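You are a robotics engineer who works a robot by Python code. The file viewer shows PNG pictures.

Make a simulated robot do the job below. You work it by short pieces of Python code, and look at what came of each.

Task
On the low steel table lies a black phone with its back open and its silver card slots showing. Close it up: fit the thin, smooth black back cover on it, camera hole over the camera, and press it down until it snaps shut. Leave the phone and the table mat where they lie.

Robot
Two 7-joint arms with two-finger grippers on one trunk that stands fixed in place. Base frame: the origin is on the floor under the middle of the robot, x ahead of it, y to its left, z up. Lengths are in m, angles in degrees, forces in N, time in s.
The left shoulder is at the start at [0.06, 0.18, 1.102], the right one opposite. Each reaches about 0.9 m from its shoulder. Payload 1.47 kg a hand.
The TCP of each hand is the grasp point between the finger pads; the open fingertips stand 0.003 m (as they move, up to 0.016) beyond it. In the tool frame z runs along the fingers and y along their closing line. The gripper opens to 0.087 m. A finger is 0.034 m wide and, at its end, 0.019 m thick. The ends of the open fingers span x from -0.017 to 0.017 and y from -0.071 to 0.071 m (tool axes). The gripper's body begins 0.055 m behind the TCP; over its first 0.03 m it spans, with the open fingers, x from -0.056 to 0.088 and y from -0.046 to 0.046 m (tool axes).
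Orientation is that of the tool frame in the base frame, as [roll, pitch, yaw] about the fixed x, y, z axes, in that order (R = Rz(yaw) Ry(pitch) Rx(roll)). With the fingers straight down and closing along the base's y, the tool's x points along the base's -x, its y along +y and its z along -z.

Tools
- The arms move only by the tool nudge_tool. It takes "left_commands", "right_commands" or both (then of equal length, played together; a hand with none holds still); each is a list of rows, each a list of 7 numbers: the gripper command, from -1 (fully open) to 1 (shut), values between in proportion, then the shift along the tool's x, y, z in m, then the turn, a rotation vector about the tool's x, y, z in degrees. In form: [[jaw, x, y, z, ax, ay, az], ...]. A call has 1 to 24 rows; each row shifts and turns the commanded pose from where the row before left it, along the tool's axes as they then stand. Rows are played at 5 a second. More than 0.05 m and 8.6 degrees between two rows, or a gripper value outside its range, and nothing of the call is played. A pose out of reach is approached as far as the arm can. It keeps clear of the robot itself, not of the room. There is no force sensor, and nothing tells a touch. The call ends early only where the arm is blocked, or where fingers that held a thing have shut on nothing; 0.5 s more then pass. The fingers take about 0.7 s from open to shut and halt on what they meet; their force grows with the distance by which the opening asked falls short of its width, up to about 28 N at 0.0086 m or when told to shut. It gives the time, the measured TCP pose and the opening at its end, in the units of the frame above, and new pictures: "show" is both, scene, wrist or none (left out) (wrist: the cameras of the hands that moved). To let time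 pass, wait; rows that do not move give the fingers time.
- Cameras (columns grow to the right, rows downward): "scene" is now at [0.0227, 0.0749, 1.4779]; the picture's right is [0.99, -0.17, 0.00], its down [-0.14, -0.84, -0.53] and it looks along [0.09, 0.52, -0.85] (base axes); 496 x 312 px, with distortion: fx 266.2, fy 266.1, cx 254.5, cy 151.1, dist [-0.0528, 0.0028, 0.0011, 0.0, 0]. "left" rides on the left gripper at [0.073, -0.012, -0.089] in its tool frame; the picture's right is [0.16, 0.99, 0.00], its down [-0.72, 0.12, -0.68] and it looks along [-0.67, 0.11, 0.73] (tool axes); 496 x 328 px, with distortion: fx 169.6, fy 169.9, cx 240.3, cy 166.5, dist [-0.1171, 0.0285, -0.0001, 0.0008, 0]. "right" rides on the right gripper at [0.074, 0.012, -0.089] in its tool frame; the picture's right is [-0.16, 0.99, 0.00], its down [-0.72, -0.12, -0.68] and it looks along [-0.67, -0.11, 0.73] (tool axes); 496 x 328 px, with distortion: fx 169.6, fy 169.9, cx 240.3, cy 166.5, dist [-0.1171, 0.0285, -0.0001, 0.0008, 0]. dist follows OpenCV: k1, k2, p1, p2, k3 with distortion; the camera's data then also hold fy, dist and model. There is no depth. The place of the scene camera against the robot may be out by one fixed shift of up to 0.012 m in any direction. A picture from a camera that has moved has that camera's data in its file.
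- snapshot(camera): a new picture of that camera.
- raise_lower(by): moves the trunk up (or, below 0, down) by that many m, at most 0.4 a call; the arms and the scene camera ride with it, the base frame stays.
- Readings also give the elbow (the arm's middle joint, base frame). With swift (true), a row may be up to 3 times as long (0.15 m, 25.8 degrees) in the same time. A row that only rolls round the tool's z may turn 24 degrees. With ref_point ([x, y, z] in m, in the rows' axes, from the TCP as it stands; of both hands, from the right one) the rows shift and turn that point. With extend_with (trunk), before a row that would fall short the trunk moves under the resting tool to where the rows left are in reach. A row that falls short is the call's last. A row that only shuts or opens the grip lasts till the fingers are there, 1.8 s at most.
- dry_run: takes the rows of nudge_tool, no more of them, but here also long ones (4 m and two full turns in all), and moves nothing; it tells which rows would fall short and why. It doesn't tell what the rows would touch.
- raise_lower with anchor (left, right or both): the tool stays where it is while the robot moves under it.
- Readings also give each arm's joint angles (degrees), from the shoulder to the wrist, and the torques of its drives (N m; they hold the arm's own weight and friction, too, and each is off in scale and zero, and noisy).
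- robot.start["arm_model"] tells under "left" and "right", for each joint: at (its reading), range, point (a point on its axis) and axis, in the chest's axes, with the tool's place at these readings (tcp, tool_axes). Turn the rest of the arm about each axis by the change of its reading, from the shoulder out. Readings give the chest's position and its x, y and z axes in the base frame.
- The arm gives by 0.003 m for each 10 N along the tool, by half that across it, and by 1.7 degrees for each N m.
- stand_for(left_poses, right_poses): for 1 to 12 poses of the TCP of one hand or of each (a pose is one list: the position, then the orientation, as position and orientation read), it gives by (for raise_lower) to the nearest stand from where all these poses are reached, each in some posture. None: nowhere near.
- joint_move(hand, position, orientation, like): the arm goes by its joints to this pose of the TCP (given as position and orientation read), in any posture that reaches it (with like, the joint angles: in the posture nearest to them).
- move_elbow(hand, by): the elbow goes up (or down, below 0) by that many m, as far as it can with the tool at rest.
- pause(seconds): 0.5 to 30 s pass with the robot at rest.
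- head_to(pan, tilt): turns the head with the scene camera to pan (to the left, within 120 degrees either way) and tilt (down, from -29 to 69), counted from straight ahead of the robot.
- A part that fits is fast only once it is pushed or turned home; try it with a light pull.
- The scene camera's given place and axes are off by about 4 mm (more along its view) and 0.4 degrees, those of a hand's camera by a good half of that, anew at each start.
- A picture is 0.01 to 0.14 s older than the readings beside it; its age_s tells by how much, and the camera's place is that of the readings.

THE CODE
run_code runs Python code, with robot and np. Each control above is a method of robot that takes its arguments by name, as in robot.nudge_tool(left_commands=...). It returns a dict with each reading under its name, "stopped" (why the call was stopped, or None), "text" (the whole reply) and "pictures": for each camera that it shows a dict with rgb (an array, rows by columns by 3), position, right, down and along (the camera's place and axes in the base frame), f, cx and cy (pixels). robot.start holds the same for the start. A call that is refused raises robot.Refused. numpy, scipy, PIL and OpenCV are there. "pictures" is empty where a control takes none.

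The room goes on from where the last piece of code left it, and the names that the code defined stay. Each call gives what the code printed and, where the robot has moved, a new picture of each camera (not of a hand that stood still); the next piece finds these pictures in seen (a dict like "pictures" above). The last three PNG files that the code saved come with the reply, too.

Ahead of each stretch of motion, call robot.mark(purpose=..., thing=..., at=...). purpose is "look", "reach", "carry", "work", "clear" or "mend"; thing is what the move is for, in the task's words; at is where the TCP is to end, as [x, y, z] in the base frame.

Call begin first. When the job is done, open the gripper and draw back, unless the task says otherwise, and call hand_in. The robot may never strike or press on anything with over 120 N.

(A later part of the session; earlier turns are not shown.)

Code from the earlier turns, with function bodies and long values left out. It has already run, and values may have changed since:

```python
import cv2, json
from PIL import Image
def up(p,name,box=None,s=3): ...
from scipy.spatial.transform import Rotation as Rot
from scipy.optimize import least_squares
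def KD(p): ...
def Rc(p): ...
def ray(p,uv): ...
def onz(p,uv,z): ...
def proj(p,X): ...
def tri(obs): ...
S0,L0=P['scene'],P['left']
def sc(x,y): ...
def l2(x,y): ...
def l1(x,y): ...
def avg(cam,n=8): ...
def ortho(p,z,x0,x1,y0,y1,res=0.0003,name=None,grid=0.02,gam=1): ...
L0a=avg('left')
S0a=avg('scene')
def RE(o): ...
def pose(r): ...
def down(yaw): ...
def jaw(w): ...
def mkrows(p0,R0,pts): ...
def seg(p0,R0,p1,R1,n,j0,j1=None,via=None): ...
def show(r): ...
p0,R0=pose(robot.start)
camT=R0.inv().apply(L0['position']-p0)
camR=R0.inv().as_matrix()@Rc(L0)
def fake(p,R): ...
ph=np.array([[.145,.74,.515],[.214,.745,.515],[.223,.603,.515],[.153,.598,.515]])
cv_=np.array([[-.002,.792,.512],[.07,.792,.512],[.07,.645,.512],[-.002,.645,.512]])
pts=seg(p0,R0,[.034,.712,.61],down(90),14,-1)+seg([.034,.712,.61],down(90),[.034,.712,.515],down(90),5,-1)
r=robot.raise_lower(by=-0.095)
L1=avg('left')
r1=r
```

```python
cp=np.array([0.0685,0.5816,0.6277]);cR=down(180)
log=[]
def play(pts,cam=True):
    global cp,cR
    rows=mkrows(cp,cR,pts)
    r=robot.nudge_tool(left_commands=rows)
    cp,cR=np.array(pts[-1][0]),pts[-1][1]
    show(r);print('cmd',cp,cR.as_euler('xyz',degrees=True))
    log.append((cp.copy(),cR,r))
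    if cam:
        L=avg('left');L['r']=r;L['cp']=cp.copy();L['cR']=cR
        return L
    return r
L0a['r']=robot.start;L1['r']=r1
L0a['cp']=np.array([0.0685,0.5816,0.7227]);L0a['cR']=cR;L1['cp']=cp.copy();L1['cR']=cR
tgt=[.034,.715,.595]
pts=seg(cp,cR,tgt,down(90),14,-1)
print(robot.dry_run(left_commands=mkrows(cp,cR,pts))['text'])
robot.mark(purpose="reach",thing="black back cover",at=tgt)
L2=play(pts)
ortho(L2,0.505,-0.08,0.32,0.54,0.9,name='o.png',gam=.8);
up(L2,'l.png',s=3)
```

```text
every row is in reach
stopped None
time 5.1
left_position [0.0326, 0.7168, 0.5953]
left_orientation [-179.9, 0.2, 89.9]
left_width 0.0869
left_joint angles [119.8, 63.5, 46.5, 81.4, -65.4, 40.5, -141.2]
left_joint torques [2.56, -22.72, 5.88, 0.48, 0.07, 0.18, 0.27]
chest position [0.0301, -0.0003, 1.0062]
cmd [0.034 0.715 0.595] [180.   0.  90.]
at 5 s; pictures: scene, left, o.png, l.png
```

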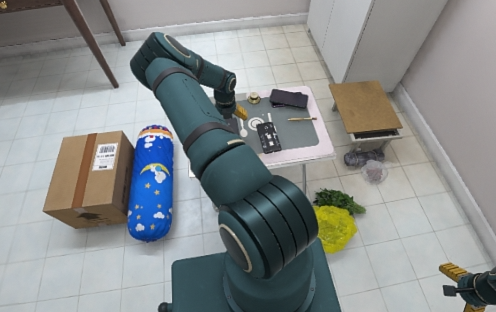

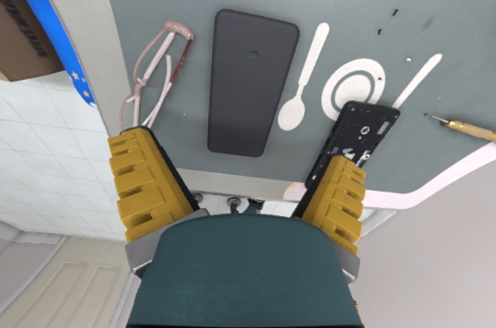

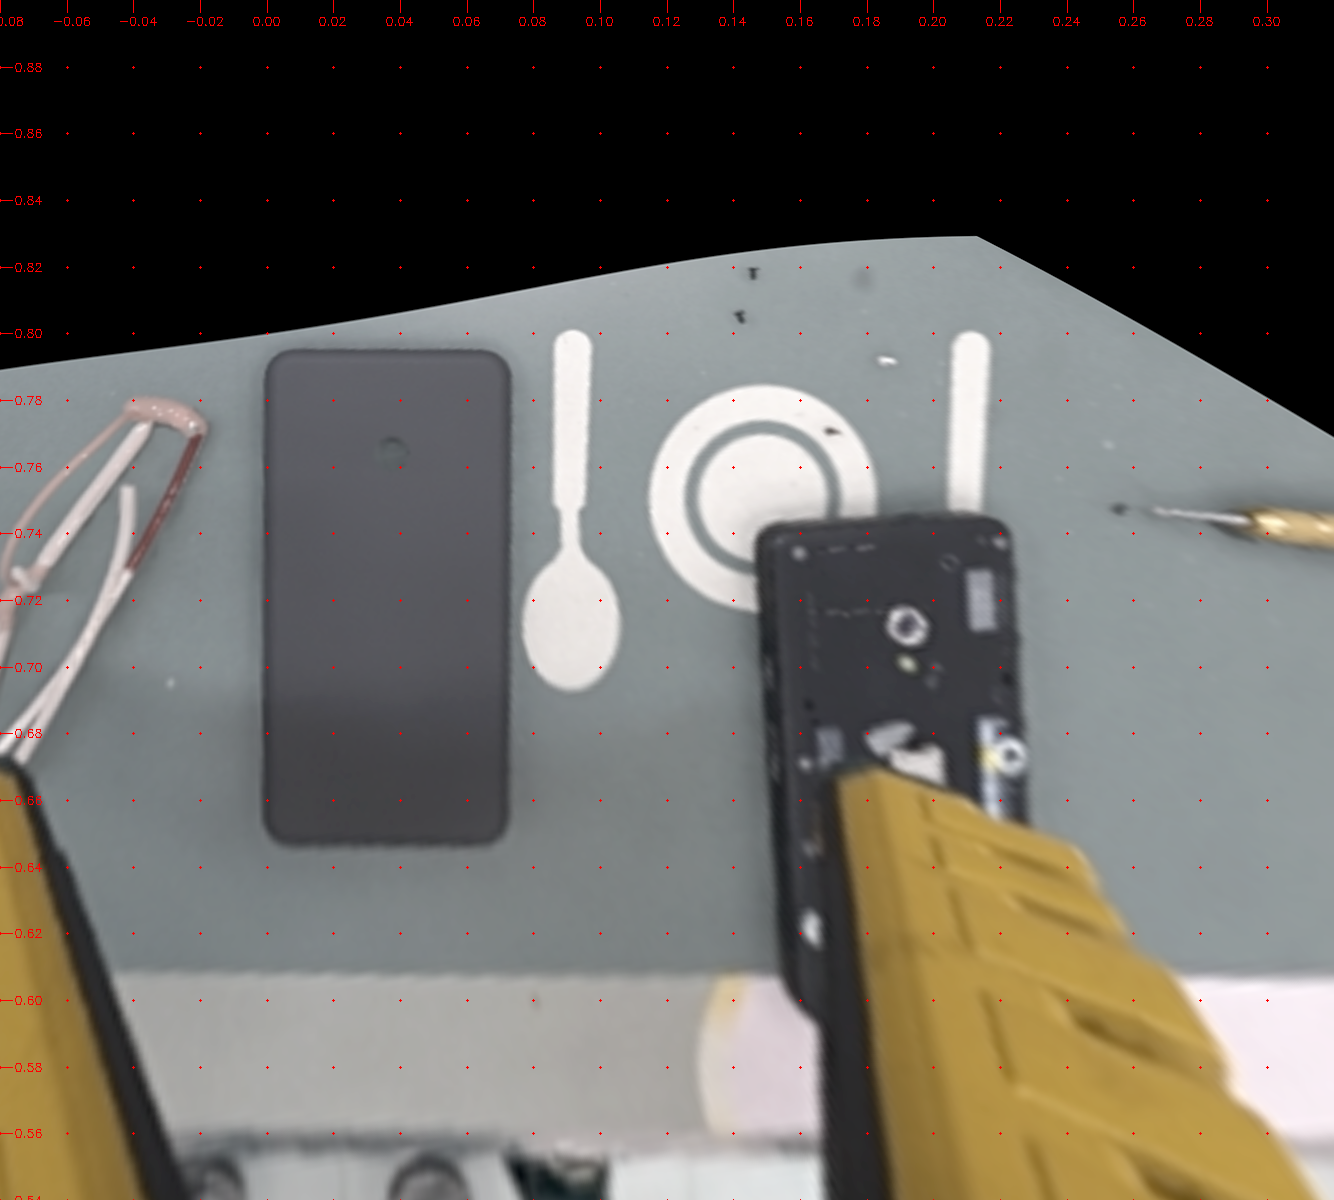

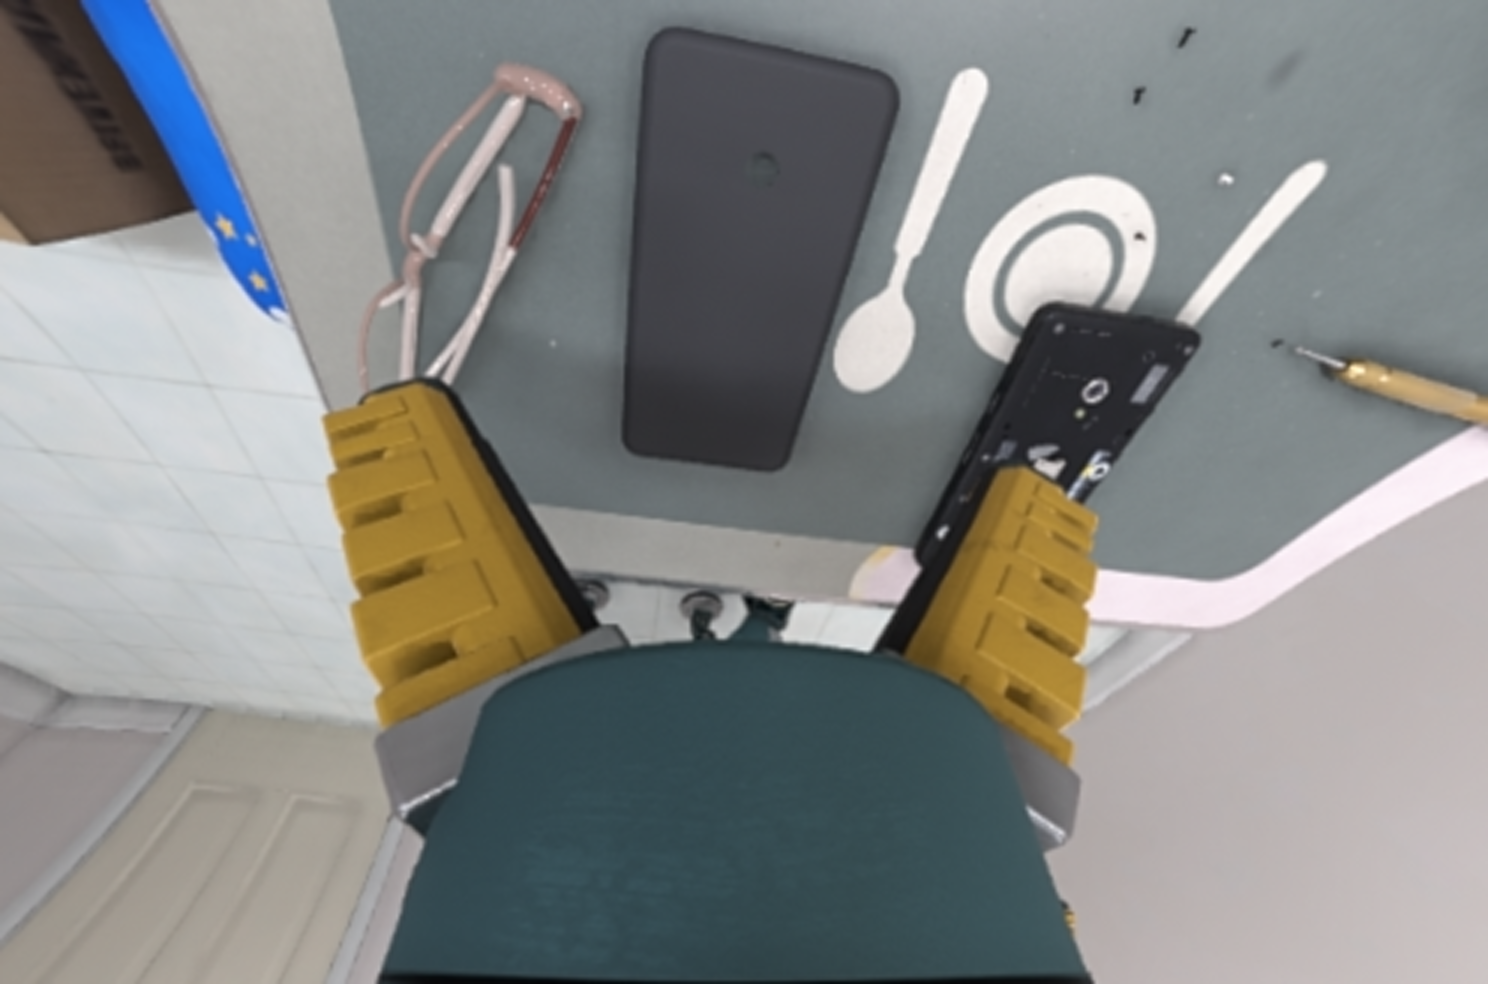

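```python
from scipy.ndimage import map_coordinates, gaussian_filter
def gray(p):
    if 'g' not in p: p['g']=(p['f32'] if 'f32' in p else p['rgb'].astype(np.float32)).mean(2)
    return p['g']
def samp(p,X,img=None):
    uv=proj(p,X);return map_coordinates(gray(p) if img is None else img,[uv[:,1],uv[:,0]],order=3,mode='nearest')
def patch(p,c,hx,hy,res=0.00025):
    nx=int(round(hx/res));ny=int(round(hy/res))
    X,Y=np.meshgrid(c[0]+res*np.arange(-nx,nx+1),c[1]+res*np.arange(-ny,ny+1))
    return samp(p,np.c_[X.ravel(),Y.ravel(),np.full(X.size,c[2])]).reshape(X.shape).astype(np.float32)
def match(pr,p,c,hx,hy,m=0.005,res=0.00025):
    a=gaussian_filter(patch(pr,c,hx,hy),2);b=gaussian_filter(patch(p,c,hx+m,hy+m),2)
    s=cv2.matchTemplate(b,a,cv2.TM_CCOEFF_NORMED);i,j=np.unravel_index(s.argmax(),s.shape)
    if i in(0,s.shape[0]-1) or j in (0,s.shape[1]-1): return None,0,None
    di=.5*(s[i-1,j]-s[i+1,j])/(s[i-1,j]-2*s[i,j]+s[i+1,j]);dj=.5*(s[i,j-1]-s[i,j+1])/(s[i,j-1]-2*s[i,j]+s[i,j+1])
    d=np.array([(j+dj-(s.shape[1]-1)/2)*res,(i+di-(s.shape[0]-1)/2)*res,0])
    return proj(p,np.array(c)+d)[0],s[i,j],d
V=[L0a,L1,L2]
# name: (ref view, centre, hx, hy, kind, views)
F={'sp_tip':(2,[.0915,.796,.505],.010,.010,'m',[0,1]),'sp_bowl':(2,[.092,.712,.505],.016,.024,'m',[0,1]),'sp_neck':(2,[.0905,.743,.505],.011,.014,'m',[0,1]),
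'spot':(2,[-.029,.695,.505],.005,.005,'m',[0,1]),'plate':(2,[.146,.769,.505],.036,.018,'m',[0]),'plateL':(2,[.118,.752,.505],.010,.03,'m',[0,1]),'fork':(2,[.211,.795,.505],.010,.010,'m',[0]),
'scr':(2,[.144,.812,.506],.006,.011,'f',[0,1]),'scr2':(2,[.186,.792,.506],.006,.006,'f',[0]),'scr3':(2,[.256,.747,.506],.006,.006,'f',[0]),
'tspot':(2,[.0805,.600,.504],.005,.004,'t',[0,1]),'pink':(2,[.135,.603,.504],.011,.012,'t',[0,1]),
'cam':(2,[.186,.716,.513],.009,.008,'f',[0,1]),'flash':(2,[.186,.705,.513],.004,.004,'f',[0,1]),'label':(2,[.207,.723,.513],.006,.012,'f',[0,1]),'screwTL':(2,[.1545,.7365,.513],.003,.003,'f',[0]),
'screwL':(2,[.156,.6765,.513],.003,.004,'f',[0,1]),'ringR':(2,[.215,.679,.513],.005,.007,'f',[0,1]),
'slot1':(0,[.186,.671,.513],.011,.011,'f',[1]),'slot2':(0,[.189,.636,.513],.011,.013,'f',[1]),'ringL':(0,[.16,.628,.513],.007,.007,'f',[1])}
OBS=[];PT={};KIND={}
for k,(rv,c,hx,hy,kind,vs) in F.items():
    OBS.append((k,rv,proj(V[rv],c)[0]));PT[k]=np.array(c);KIND[k]=kind
    for v in vs:
        uv,s,d=match(V[rv],V[v],c,hx,hy);print(k,v,round(float(s),3),None if d is None else (d[:2]*1000).round(2))
        if s>.7: OBS.append((k,v,uv))
# nominal mount from the camera data over all views
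def mount(V):
    T=[];Rs=[]
    for v in V:
        p,R=pose(v['r']);T.append(R.inv().apply(v['position']-p));Rs.append(R.inv().as_matrix()@Rc(v))
    return np.array(T),Rot.from_matrix(Rs)
T,Rs=mount(V);print(T,Rs.as_euler('xyz',degrees=True))
Mn=np.array([[0.16,0.99,0],[-.72,.12,-.68],[-.67,.11,.73]]).T;print(Rot.from_matrix(Mn).as_euler('xyz',degrees=True))
AM=robot.start['arm_model']['left']
def fk(r):
    q=np.array(r['left_joint angles'])-AM['at'];p=np.array(AM['tcp']);R=Rot.from_matrix(np.array(AM['tool_axes']).T)
    for i in range(6,-1,-1):
        a=np.array(AM['axis'][i]);Q=Rot.from_rotvec(a/np.linalg.norm(a)*np.radians(q[i]));o=np.array(AM['point'][i]);p=o+Q.apply(p-o);R=Q*R
    return p+r['chest position'],R
for v in V: print(fk(v['r'])[0],fk(v['r'])[1].as_euler('xyz',degrees=True),v['r']['left_position'])
```

```text
sp_tip 0 0.982 [-0.8  -0.11]
sp_tip 1 0.99 [-2.29 -3.9 ]
sp_bowl 0 0.988 [-0.97 -1.58]
sp_bowl 1 0.991 [-2.38 -4.26]
sp_neck 0 0.987 [-0.95 -0.61]
sp_neck 1 0.994 [-2.32 -3.78]
spot 0 0.764 [-1.99 -1.28]
spot 1 0.605 [-2.55 -3.96]
plate 0 0.979 [-0.74 -0.77]
plateL 0 0.984 [-0.95 -1.41]
plateL 1 0.994 [-2.56 -4.24]
fork 0 0.972 [-0.29 -1.03]
scr 0 0.714 [-0.45 -0.36]
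scr 1 0.842 [-2.78 -3.95]
scr2 0 0.684 [-0.26 -0.27]
scr3 0 0.865 [-0.27 -0.88]
tspot 0 0.952 [-0.99 -1.09]
tspot 1 0.9 [-2.2  -3.14]
pink 0 0.996 [-1.27 -1.23]
pink 1 0.994 [-2.56 -3.14]
cam 0 0.855 [-1.01  0.03]
cam 1 0.833 [-2.6  -2.29]
flash 0 0.923 [-1.21 -0.71]
flash 1 0.944 [-2.5  -2.92]
label 0 0.973 [-0.91 -0.23]
label 1 0.979 [-2.79 -3.03]
screwTL 0 0.919 [-0.32 -0.88]
screwL 0 0.931 [-1.08 -0.83]
screwL 1 0.925 [-2.68 -3.32]
ringR 0 0.876 [-0.81 -0.76]
ringR 1 0.919 [-3.29 -3.38]
slot1 1 0.989 [-1.55 -2.15]
slot2 1 0.989 [-1.4  -1.88]
ringL 1 0.959 [-1.73 -1.97]
[[ 0.073  -0.01   -0.0881]
 [ 0.0739 -0.0114 -0.0882]
 [ 0.0717 -0.0116 -0.0881]] [[-42.7186  -0.0014  80.9324]
 [-42.7297  -0.1672  80.9652]
 [-42.7311   0.0374  80.7631]]
[-42.9489  -0.0345  80.7111]
[0.0682 0.5824 0.7222] [179.9525  -0.0587 179.9792] [0.0685, 0.5811, 0.7229]
[0.0687 0.5814 0.627 ] [-179.9637    0.0472 -179.9667] [0.0685, 0.5819, 0.6282]
[0.0327 0.715  0.5938] [-179.9044    0.0952   90.0775] [0.0326, 0.7168, 0.5953]
at 5 s; pictures: none, as the robot has not moved
```

```python
T0=np.array([0.0731,-0.0116,-0.0886]);M0=Rot.from_euler('xyz',[-42.8,0,80.88],degrees=True)
def prior(v):
    p,R=pose(v['r']);R2=Rot.from_matrix(Rc(v))*M0.inv();p3,R3=fk(v['r'])
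    Rm=Rot.concatenate([R,R2,R3]).mean();p2=v['position']-Rm.apply(T0)
    return (p+p2+p3+[0,0,.0006])/3,Rm
def setcam(v,p,R,T,M):
    q=dict(v);A=(R*M).as_matrix();q['position']=p+R.apply(T);q['right'],q['down'],q['along']=A.T;q['tp']=p;q['tR']=R;return q
def BA(V,OBS,verbose=True,sp=0.0005,sr=0.08):
    names=[k for k in PT if sum(o[0]==k for o in OBS)>1];pri=[prior(v) for v in V];n=len(V)
    for v in V: gray(v)
    ob=[o for o in OBS if o[0] in names]
    def unpack(x):
        T=T0+x[:3]*1e-3;M=Rot.from_rotvec(x[3:6],degrees=True)*M0;zm=.505+x[6]*1e-3;zt=zm-x[7]*1e-3
        C=[setcam(V[i],pri[i][0]+x[8+6*i:11+6*i]*1e-3,Rot.from_rotvec(x[11+6*i:14+6*i],degrees=True)*pri[i][1],T,M) for i in range(n)]
        X={}
        for j,k in enumerate(names):
            X[k]=PT[k]+x[8+6*n+3*j:11+6*n+3*j]*1e-3
        return T,M,zm,zt,C,X
    def res(x):
        T,M,zm,zt,C,X=unpack(x);r=[x[:3]/1.8,x[3:6]/.2,[(x[7]-1.5)/1.]]
        for i in range(n): r+=[x[8+6*i:11+6*i]*1e-3/sp,x[11+6*i:14+6*i]/sr]
        for k in names:
            if KIND[k]=='m': r.append([(X[k][2]-zm)/2e-5])
            if KIND[k]=='t': r.append([(X[k][2]-zt)/5e-4])
        for i in range(n):
            o=[a for a in ob if a[1]==i]
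            if o:
                e=(proj(C[i],[X[a[0]] for a in o])-np.array([a[2] for a in o])).ravel()/.13
                r.append(np.sign(e)*np.sqrt(8*(np.sqrt(1+e*e/4)-1)))
        return np.concatenate(r)
    s=least_squares(res,np.zeros(8+6*n+3*len(names)),diff_step=None,jac='3-point',max_nfev=40)
    sd=np.sqrt(np.diag(np.linalg.inv(s.jac.T@s.jac)));T,M,zm,zt,C,X=unpack(s.x)
    print('cost',s.cost,'mount',s.x[:6],sd[:6],'zm',zm,sd[6],'zt',zt)
    for i in range(n): print(i,s.x[8+6*i:14+6*i].round(2),C[i]['tp'],C[i]['tR'].as_euler('xyz',degrees=True))
    if verbose:
        for k in names: print(k,X[k],[(a[1],(proj(C[a[1]],X[k])[0]-a[2]).round(2).tolist()) for a in ob if a[0]==k])
    return T,M,zm,C,X
Tc,Mc,zm,C,X=BA(V,OBS)
ims=[ortho(c,zm+.005,-0.02,0.09,0.63,0.81,res=.0002,gam=.7,grid=.01) for c in C]
Image.fromarray(np.hstack(ims)).save('o.png')
ims=[ortho(c,zm+.008,0.13,0.24,0.585,0.765,res=.0002,gam=.6,grid=.01) for c in C]
Image.fromarray(np.hstack(ims)).save('o2.png')
```

```text
cost 10.046239171149372 mount [-0.1188 -0.3079  0.0006  0.1109 -0.0831  0.0106] [0.8761 0.8074 1.8    0.0801 0.0935 0.1921] zm 0.5015008869284716 2.217038287752143 zt 0.5012507800502016
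0 [-0.03 -0.31 -0.06 -0.05 -0.01  0.03] [0.0683 0.5817 0.7226] [ 179.9704    0.029  -179.9925]
1 [ 0.05  0.3   0.21  0.03 -0.02 -0.03] [0.0683 0.582  0.6281] [179.9747   0.088  179.9524]
2 [-0.02  0.01 -0.14  0.02 -0.   -0.  ] [0.0327 0.7158 0.5947] [-179.9119    0.1247   89.9956]
sp_tip [0.092  0.796  0.5015] [(2, [0.02, -0.04]), (0, [-0.14, -0.05]), (1, [0.0, -0.04])]
sp_bowl [0.0925 0.7102 0.5015] [(2, [-0.01, 0.1]), (0, [0.08, 0.03]), (1, [0.06, 0.02])]
sp_neck [0.091  0.7421 0.5015] [(2, [0.02, -0.09]), (0, [-0.13, -0.03]), (1, [-0.04, -0.06])]
spot [-0.0309  0.693   0.5015] [(2, [0.0, -0.01]), (0, [-0.01, -0.01])]
plate [0.1474 0.7685 0.5015] [(2, [-0.02, -0.03]), (0, [-0.05, 0.04])]
plateL [0.1189 0.7511 0.5015] [(2, [-0.06, 0.07]), (0, [0.14, 0.1]), (1, [0.03, 0.06])]
fork [0.2135 0.7948 0.5015] [(2, [0.01, 0.03]), (0, [0.08, 0.0])]
scr [0.1452 0.8122 0.5028] [(2, [-0.02, -0.01]), (0, [0.06, -0.06]), (1, [-0.06, 0.11])]
scr3 [0.2588 0.7461 0.5028] [(2, [0.02, 0.01]), (0, [-0.02, -0.07])]
tspot [0.0806 0.5971 0.5015] [(2, [0.11, 0.0]), (0, [-0.04, -0.1]), (1, [0.02, -0.02])]
pink [0.1357 0.6002 0.5014] [(2, [-0.03, -0.02]), (0, [-0.0, 0.04]), (1, [-0.01, -0.01])]
cam [0.1866 0.7152 0.5113] [(2, [0.02, 0.02]), (0, [0.03, 0.01]), (1, [-0.02, -0.05])]
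flash [0.1871 0.7038 0.5107] [(2, [-0.01, 0.01]), (0, [0.03, 0.15]), (1, [-0.0, -0.1])]
label [0.2082 0.7221 0.5108] [(2, [0.01, 0.0]), (0, [-0.05, 0.02]), (1, [0.04, -0.03])]
screwTL [0.156  0.7354 0.5098] [(2, [0.05, 0.01]), (0, [-0.01, -0.1])]
screwL [0.157  0.6747 0.5104] [(2, [-0.05, -0.02]), (0, [-0.04, 0.06]), (1, [0.03, 0.03])]
ringR [0.2167 0.6774 0.5104] [(2, [-0.04, -0.04]), (0, [-0.04, -0.04]), (1, [0.02, 0.11])]
slot1 [0.1875 0.6697 0.5115] [(0, [0.0, -0.0]), (1, [-0.0, 0.0])]
slot2 [0.1904 0.6345 0.5119] [(0, [0.02, -0.0]), (1, [-0.02, 0.0])]
ringL [0.1622 0.6268 0.5102] [(0, [0.03, -0.0]), (1, [-0.03, 0.0])]
at 5 s; pictures: o.png, o2.png
```

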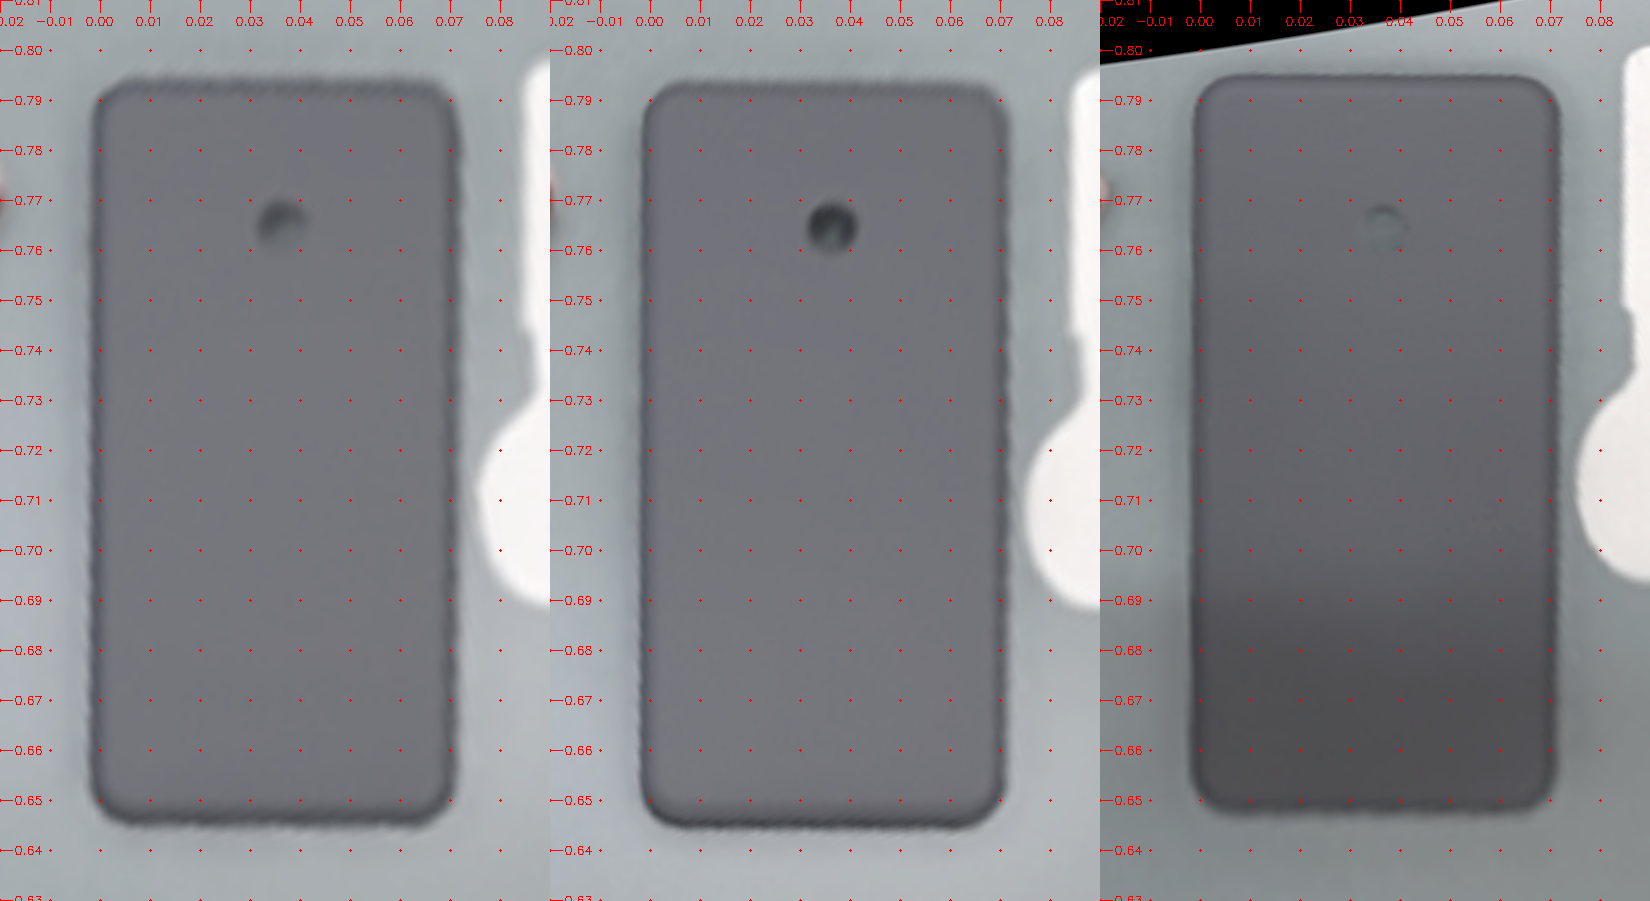

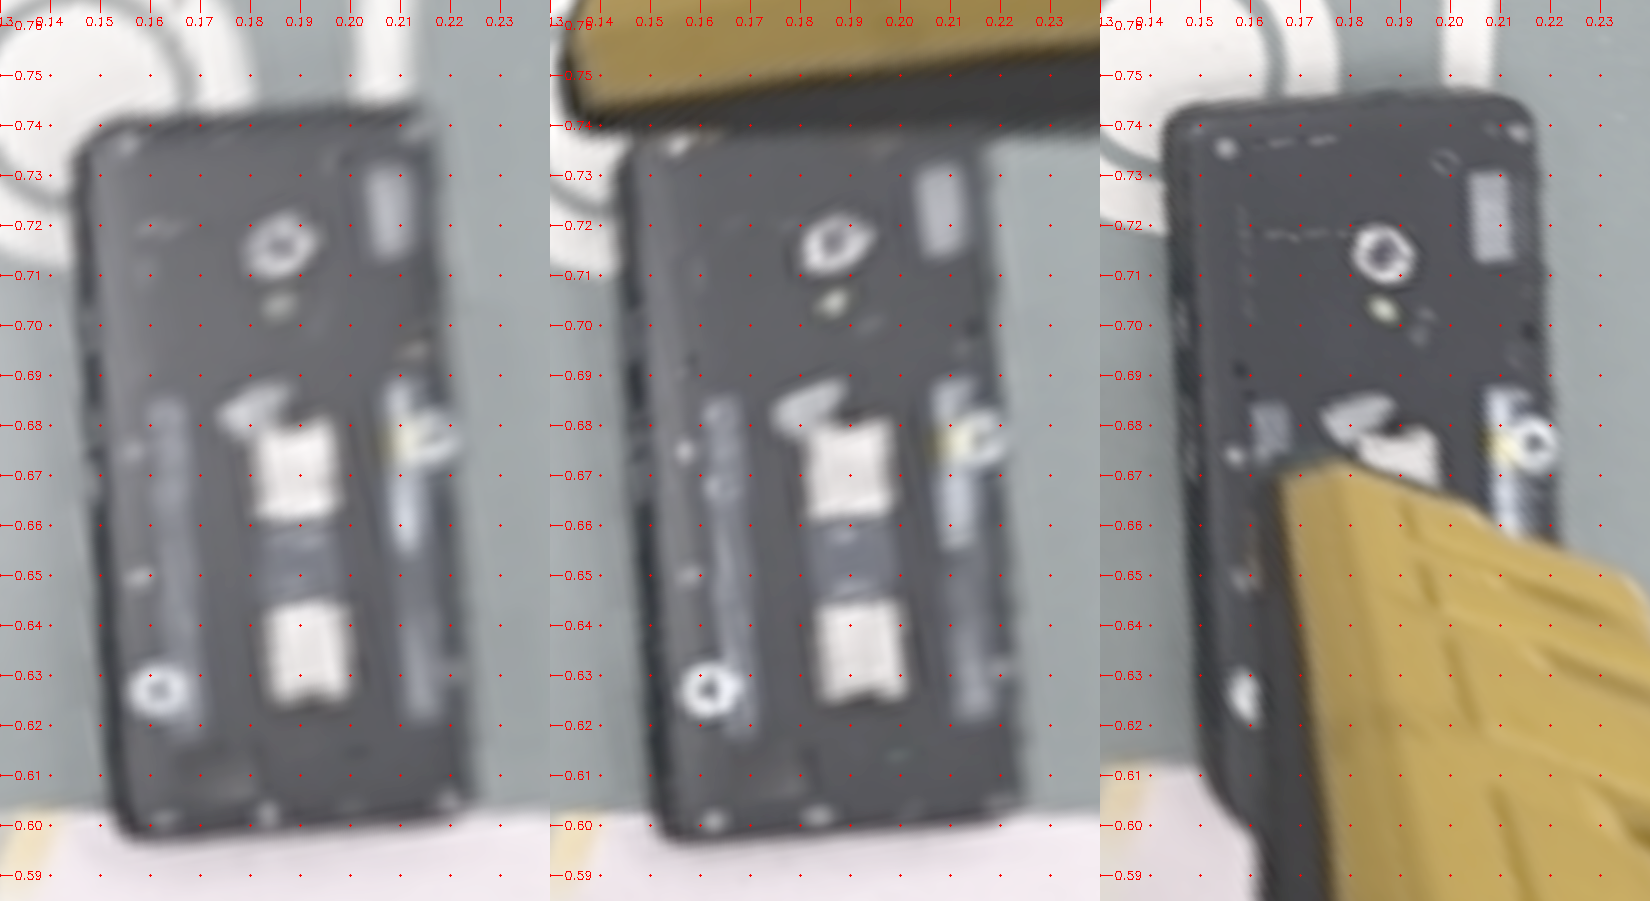

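```python
def toolcam(v): return setcam(v,np.zeros(3),Rot.identity(),Tc,Mc)
def padview(v,y,res=.0001):
    q=toolcam(v);xs=np.arange(-.03,.03,res);zs=np.arange(-.05,.025,res);Xg,Zg=np.meshgrid(xs,zs)
    uv=proj(q,np.c_[Xg.ravel(),np.full(Xg.size,y),Zg.ravel()]).astype(np.float32)
    im=cv2.remap(v['rgb'],uv[:,0].reshape(Xg.shape),uv[:,1].reshape(Xg.shape),cv2.INTER_CUBIC)
    im=(255*(im/255.)**.6).astype(np.uint8)
    for x in np.arange(-.03,.03,.005):
        for z in np.arange(-.05,.025,.005):
            cv2.circle(im,(int(round((x+.03)/res)),int(round((z+.05)/res))),2,(255,0,0) if abs(x)<1e-6 or abs(z)<1e-6 else (0,0,255),-1)
    return im
Image.fromarray(np.hstack([padview(L0a,-.0435),padview(L0a,.0435)])).save('o.png')
def overlay(v,q,pts,name,box,s=8,gam=.7):
    im=v['rgb'][box[1]:box[3],box[0]:box[2]];im=cv2.resize(np.ascontiguousarray(im),None,fx=s,fy=s,interpolation=cv2.INTER_CUBIC);im=(255*(im/255.)**gam).astype(np.uint8)
    cols=[(255,0,0),(0,255,0),(0,128,255),(255,255,0)]
    for P_,c in zip(pts,cols):
        for u in proj(q,P_): cv2.circle(im,(int(round((u[0]-box[0]+.5)*s-.5)),int(round((u[1]-box[1]+.5)*s-.5))),1,c,-1)
    Image.fromarray(im).save(name)
fp=[[x,y,.003] for x in np.linspace(-.017,.017,18) for y in(-.0435,.0435)]+[[x,y,z] for x in(-.017,.017) for y in(-.0435,.0435) for z in np.linspace(-.04,.003,20)]
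fo=[[x,y,.003] for x in np.linspace(-.017,.017,18) for y in(-.071,.071,-.052,.052)]
overlay(L0a,toolcam(L0a),[fp,fo],'l.png',(95,105,385,240),s=5)
```

```text
at 5 s; pictures: o.png, l.png
```

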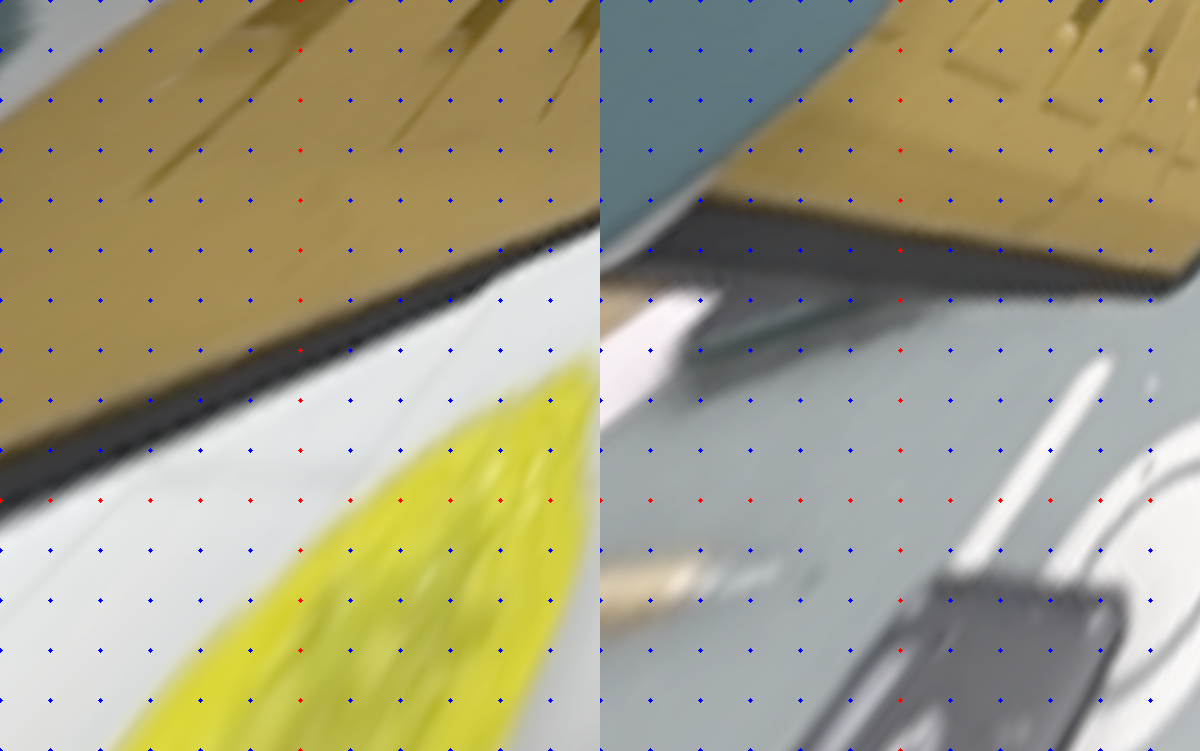

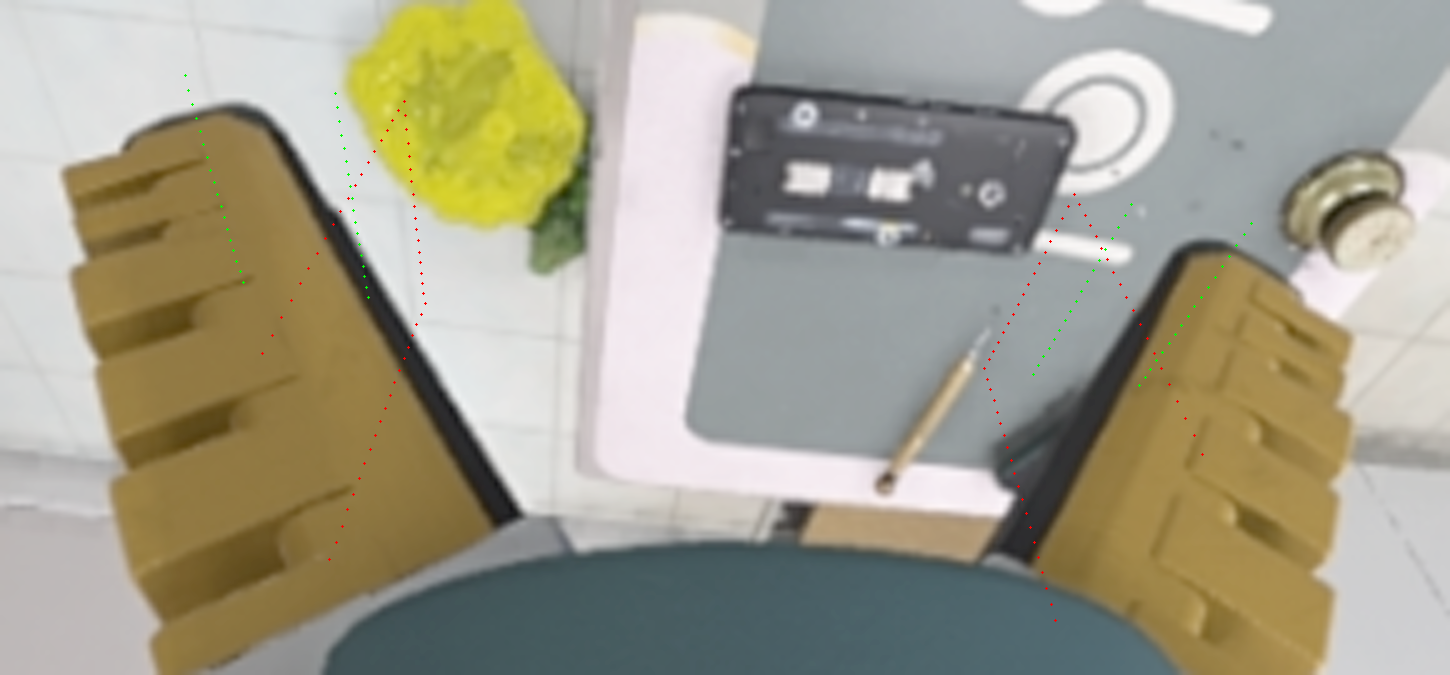

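```python
def sideview(v,x,res=.000125,q=None):
    q=q or toolcam(v);ys=np.arange(-.09,.09,res);zs=np.arange(-.06,.025,res);Yg,Zg=np.meshgrid(ys,zs)
    uv=proj(q,np.c_[np.full(Yg.size,x),Yg.ravel(),Zg.ravel()]).astype(np.float32)
    im=cv2.remap(v['rgb'],uv[:,0].reshape(Yg.shape),uv[:,1].reshape(Yg.shape),cv2.INTER_CUBIC)
    im=(255*(im/255.)**.6).astype(np.uint8)
    for y in np.arange(-.09,.09,.01):
        for z in np.arange(-.06,.025,.01):
            cv2.circle(im,(int(round((y+.09)/res)),int(round((z+.06)/res))),2,(255,0,0) if abs(y)<1e-6 or abs(z)<1e-6 else (0,0,255),-1)
    return im
Image.fromarray(np.vstack([sideview(L0a,.016),sideview(L0a,.009)])).save('o.png')
up(S0a,'s.png',(416,240,496,312),s=12)
up(L0a,'l.png',(0,250,70,315),s=12)
q=toolcam(L0a);qm=dict(q)
def sym(ul,ur):
    dl=ray(q,ul)[0];dr=ray(q,ur)[0];o=q['position'];m=np.array([1,-1,1])
    A=np.zeros((3,3));b=np.zeros(3)
    for d,oo in((dl*m,o*m),(dr,o)):
        M=np.eye(3)-np.outer(d,d);A+=M;b+=M@oo
    X_=np.linalg.solve(A,b);return X_,proj(q,X_)[0]-ur
def f5(x,y): return np.array([95+(x+.5)/5-.5,105+(y+.5)/5-.5])
for a,b in [((63,172),(1353,338)),((71,272),(1353,420)),((96,372),(1338,492)),((110,484),(1335,598)),((232,104),(1210,241)),((150,640),(1322,675))]: print(sym(f5(*a),f5(*b)))
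```

```text
(array([ 0.0192,  0.0711, -0.0217]), array([ 0.0663, -0.3493]))
(array([ 0.0197,  0.0618, -0.0359]), array([ 0.0136, -0.1433]))
(array([ 0.0197,  0.0539, -0.046 ]), array([0.0156, 0.6981]))
(array([ 0.0198,  0.0474, -0.0565]), array([-0.0257, -0.657 ]))
(array([0.0151, 0.0641, 0.0002]), array([ 0.0916, -0.3877]))
(array([ 0.0243,  0.0374, -0.0672]), array([1.2737, 4.2388]))
at 5 s; pictures: o.png, s.png, l.png
```

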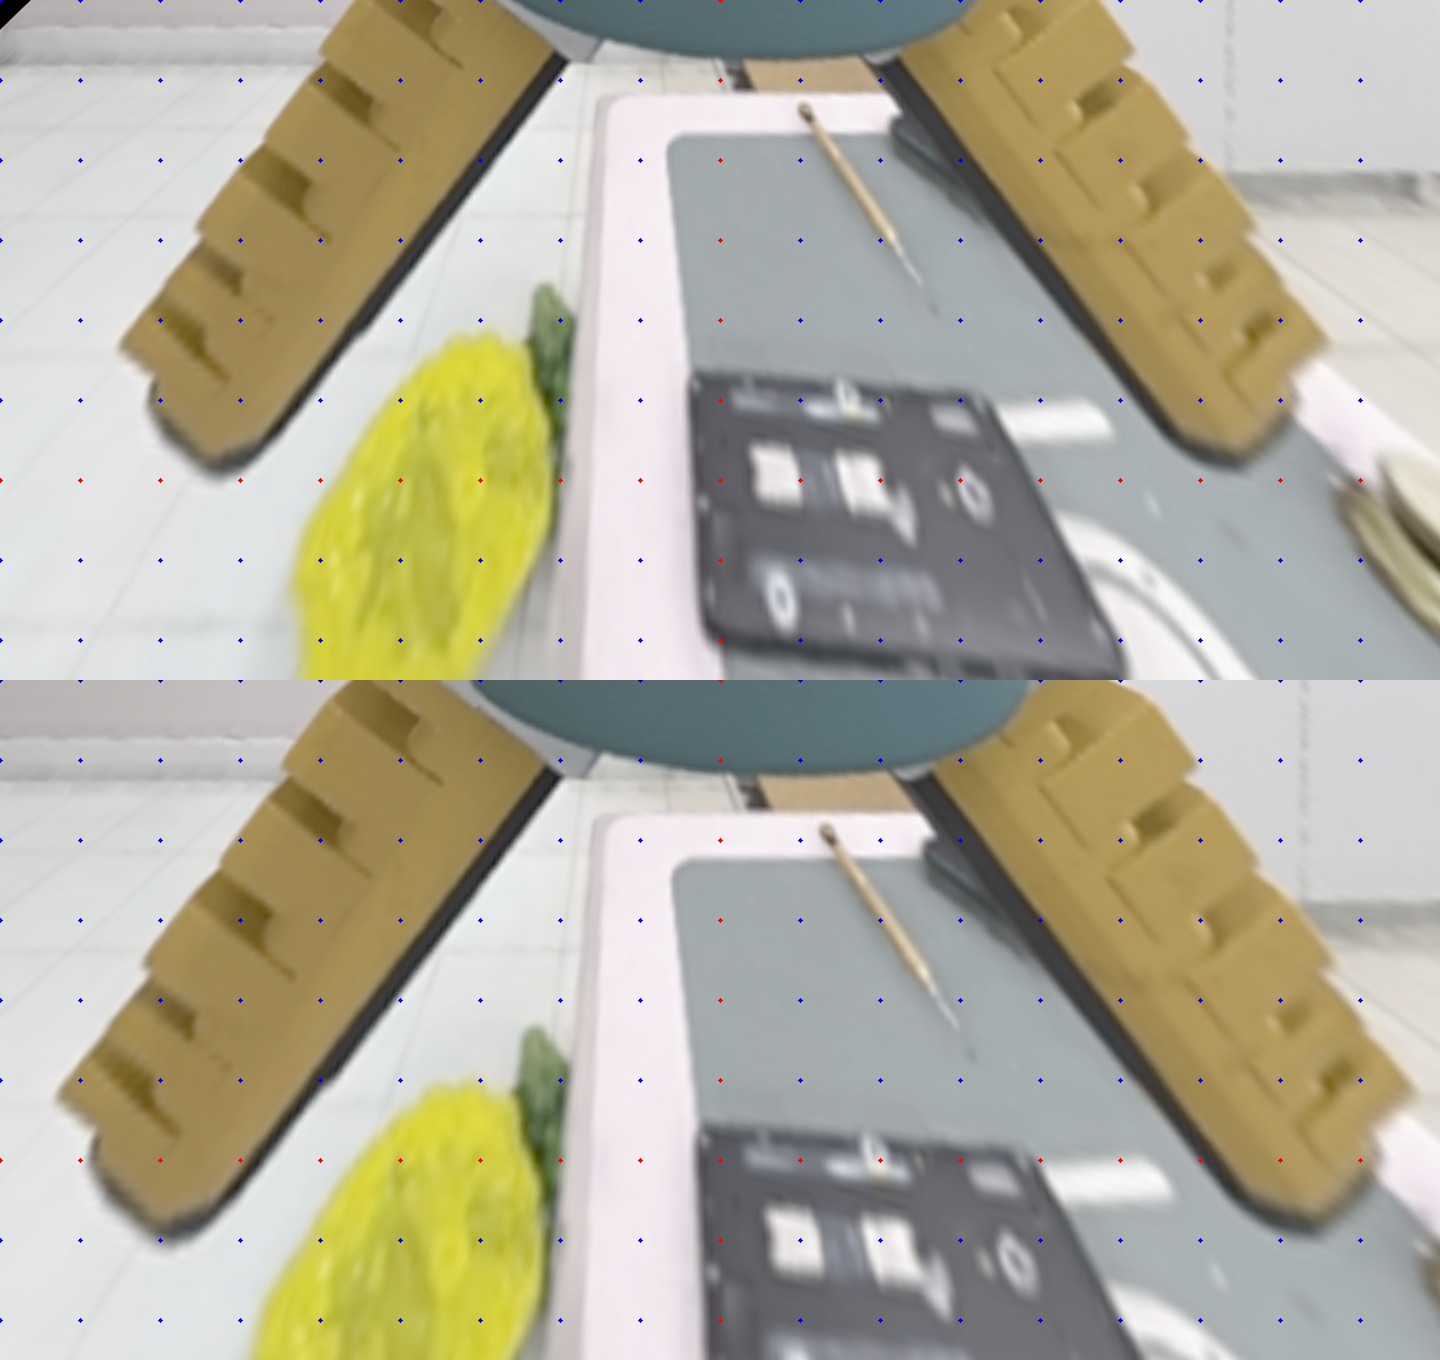

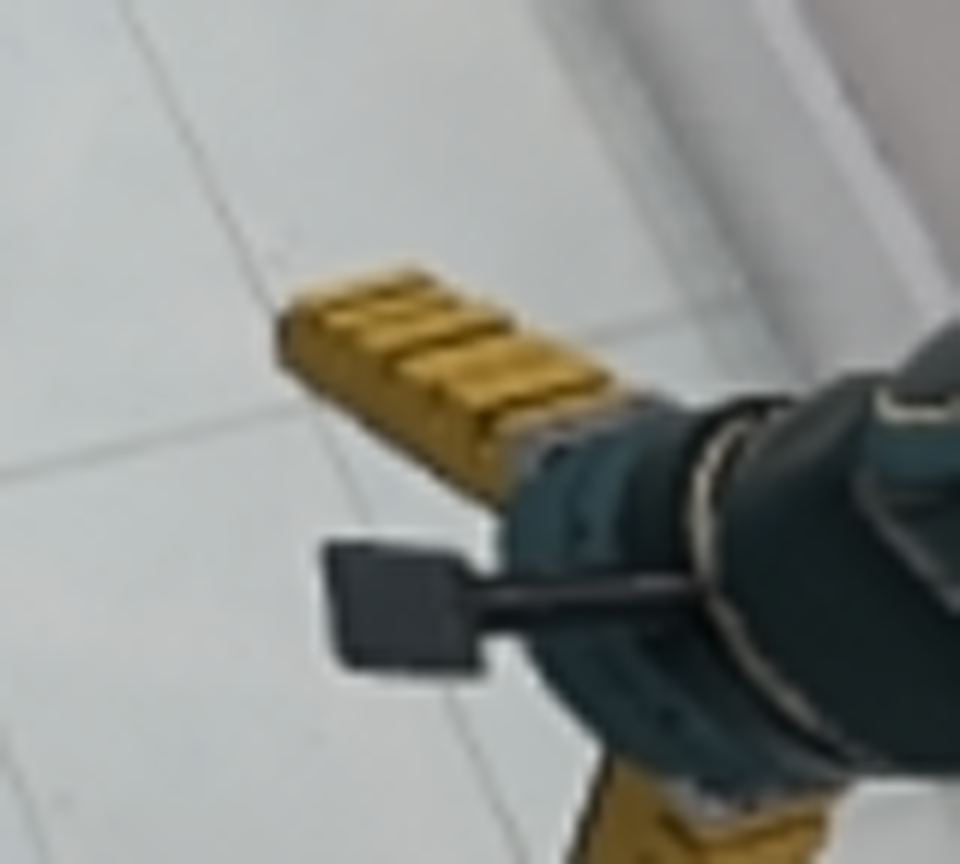

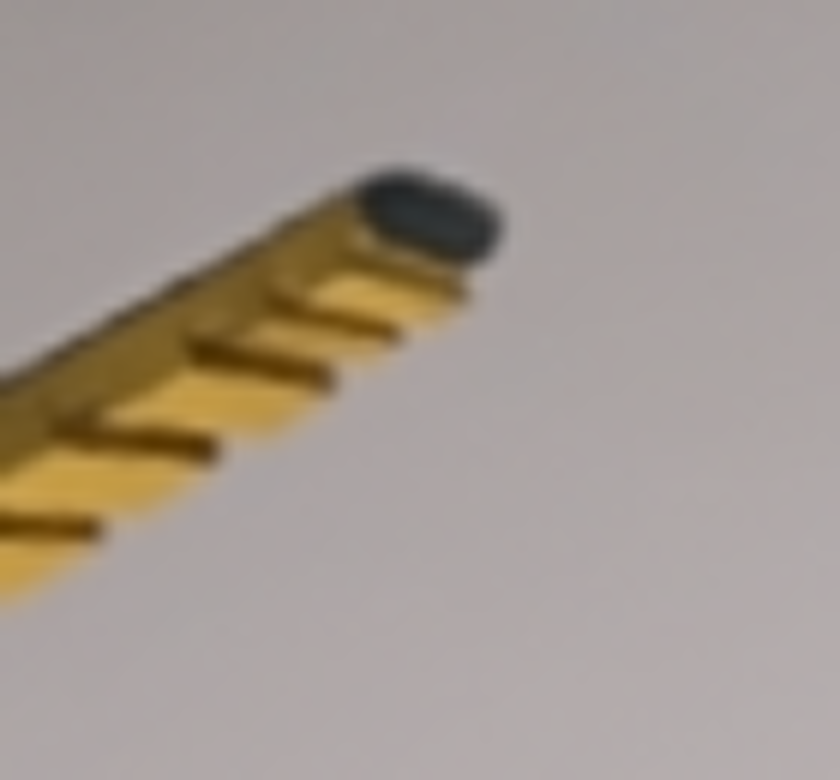

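```python
tgt=[.036,.7198,.538]
robot.mark(purpose="reach",thing="black back cover",at=tgt)
L3=play(seg(cp,cR,tgt,down(89.75),5,-1,jaw(.068)))
Image.fromarray(np.vstack([sideview(L0a,.014),sideview(L3,.014)])).save('o.png')
up(L3,'l.png',s=3)
```

```text
stopped None
time 6.5
left_position [0.0361, 0.7194, 0.5382]
left_orientation [-179.9, 0.3, 89.8]
left_width 0.0693
left_joint angles [116.4, 71.1, 44.9, 73.1, -67.2, 39.9, -143.0]
left_joint torques [2.39, -23.43, 5.65, 0.8, 0.08, 0.2, 0.29]
chest position [0.0298, -0.0003, 1.0048]
cmd [0.036  0.7198 0.538 ] [180.     0.    89.75]
at 7 s; pictures: scene, left, o.png, l.png
```

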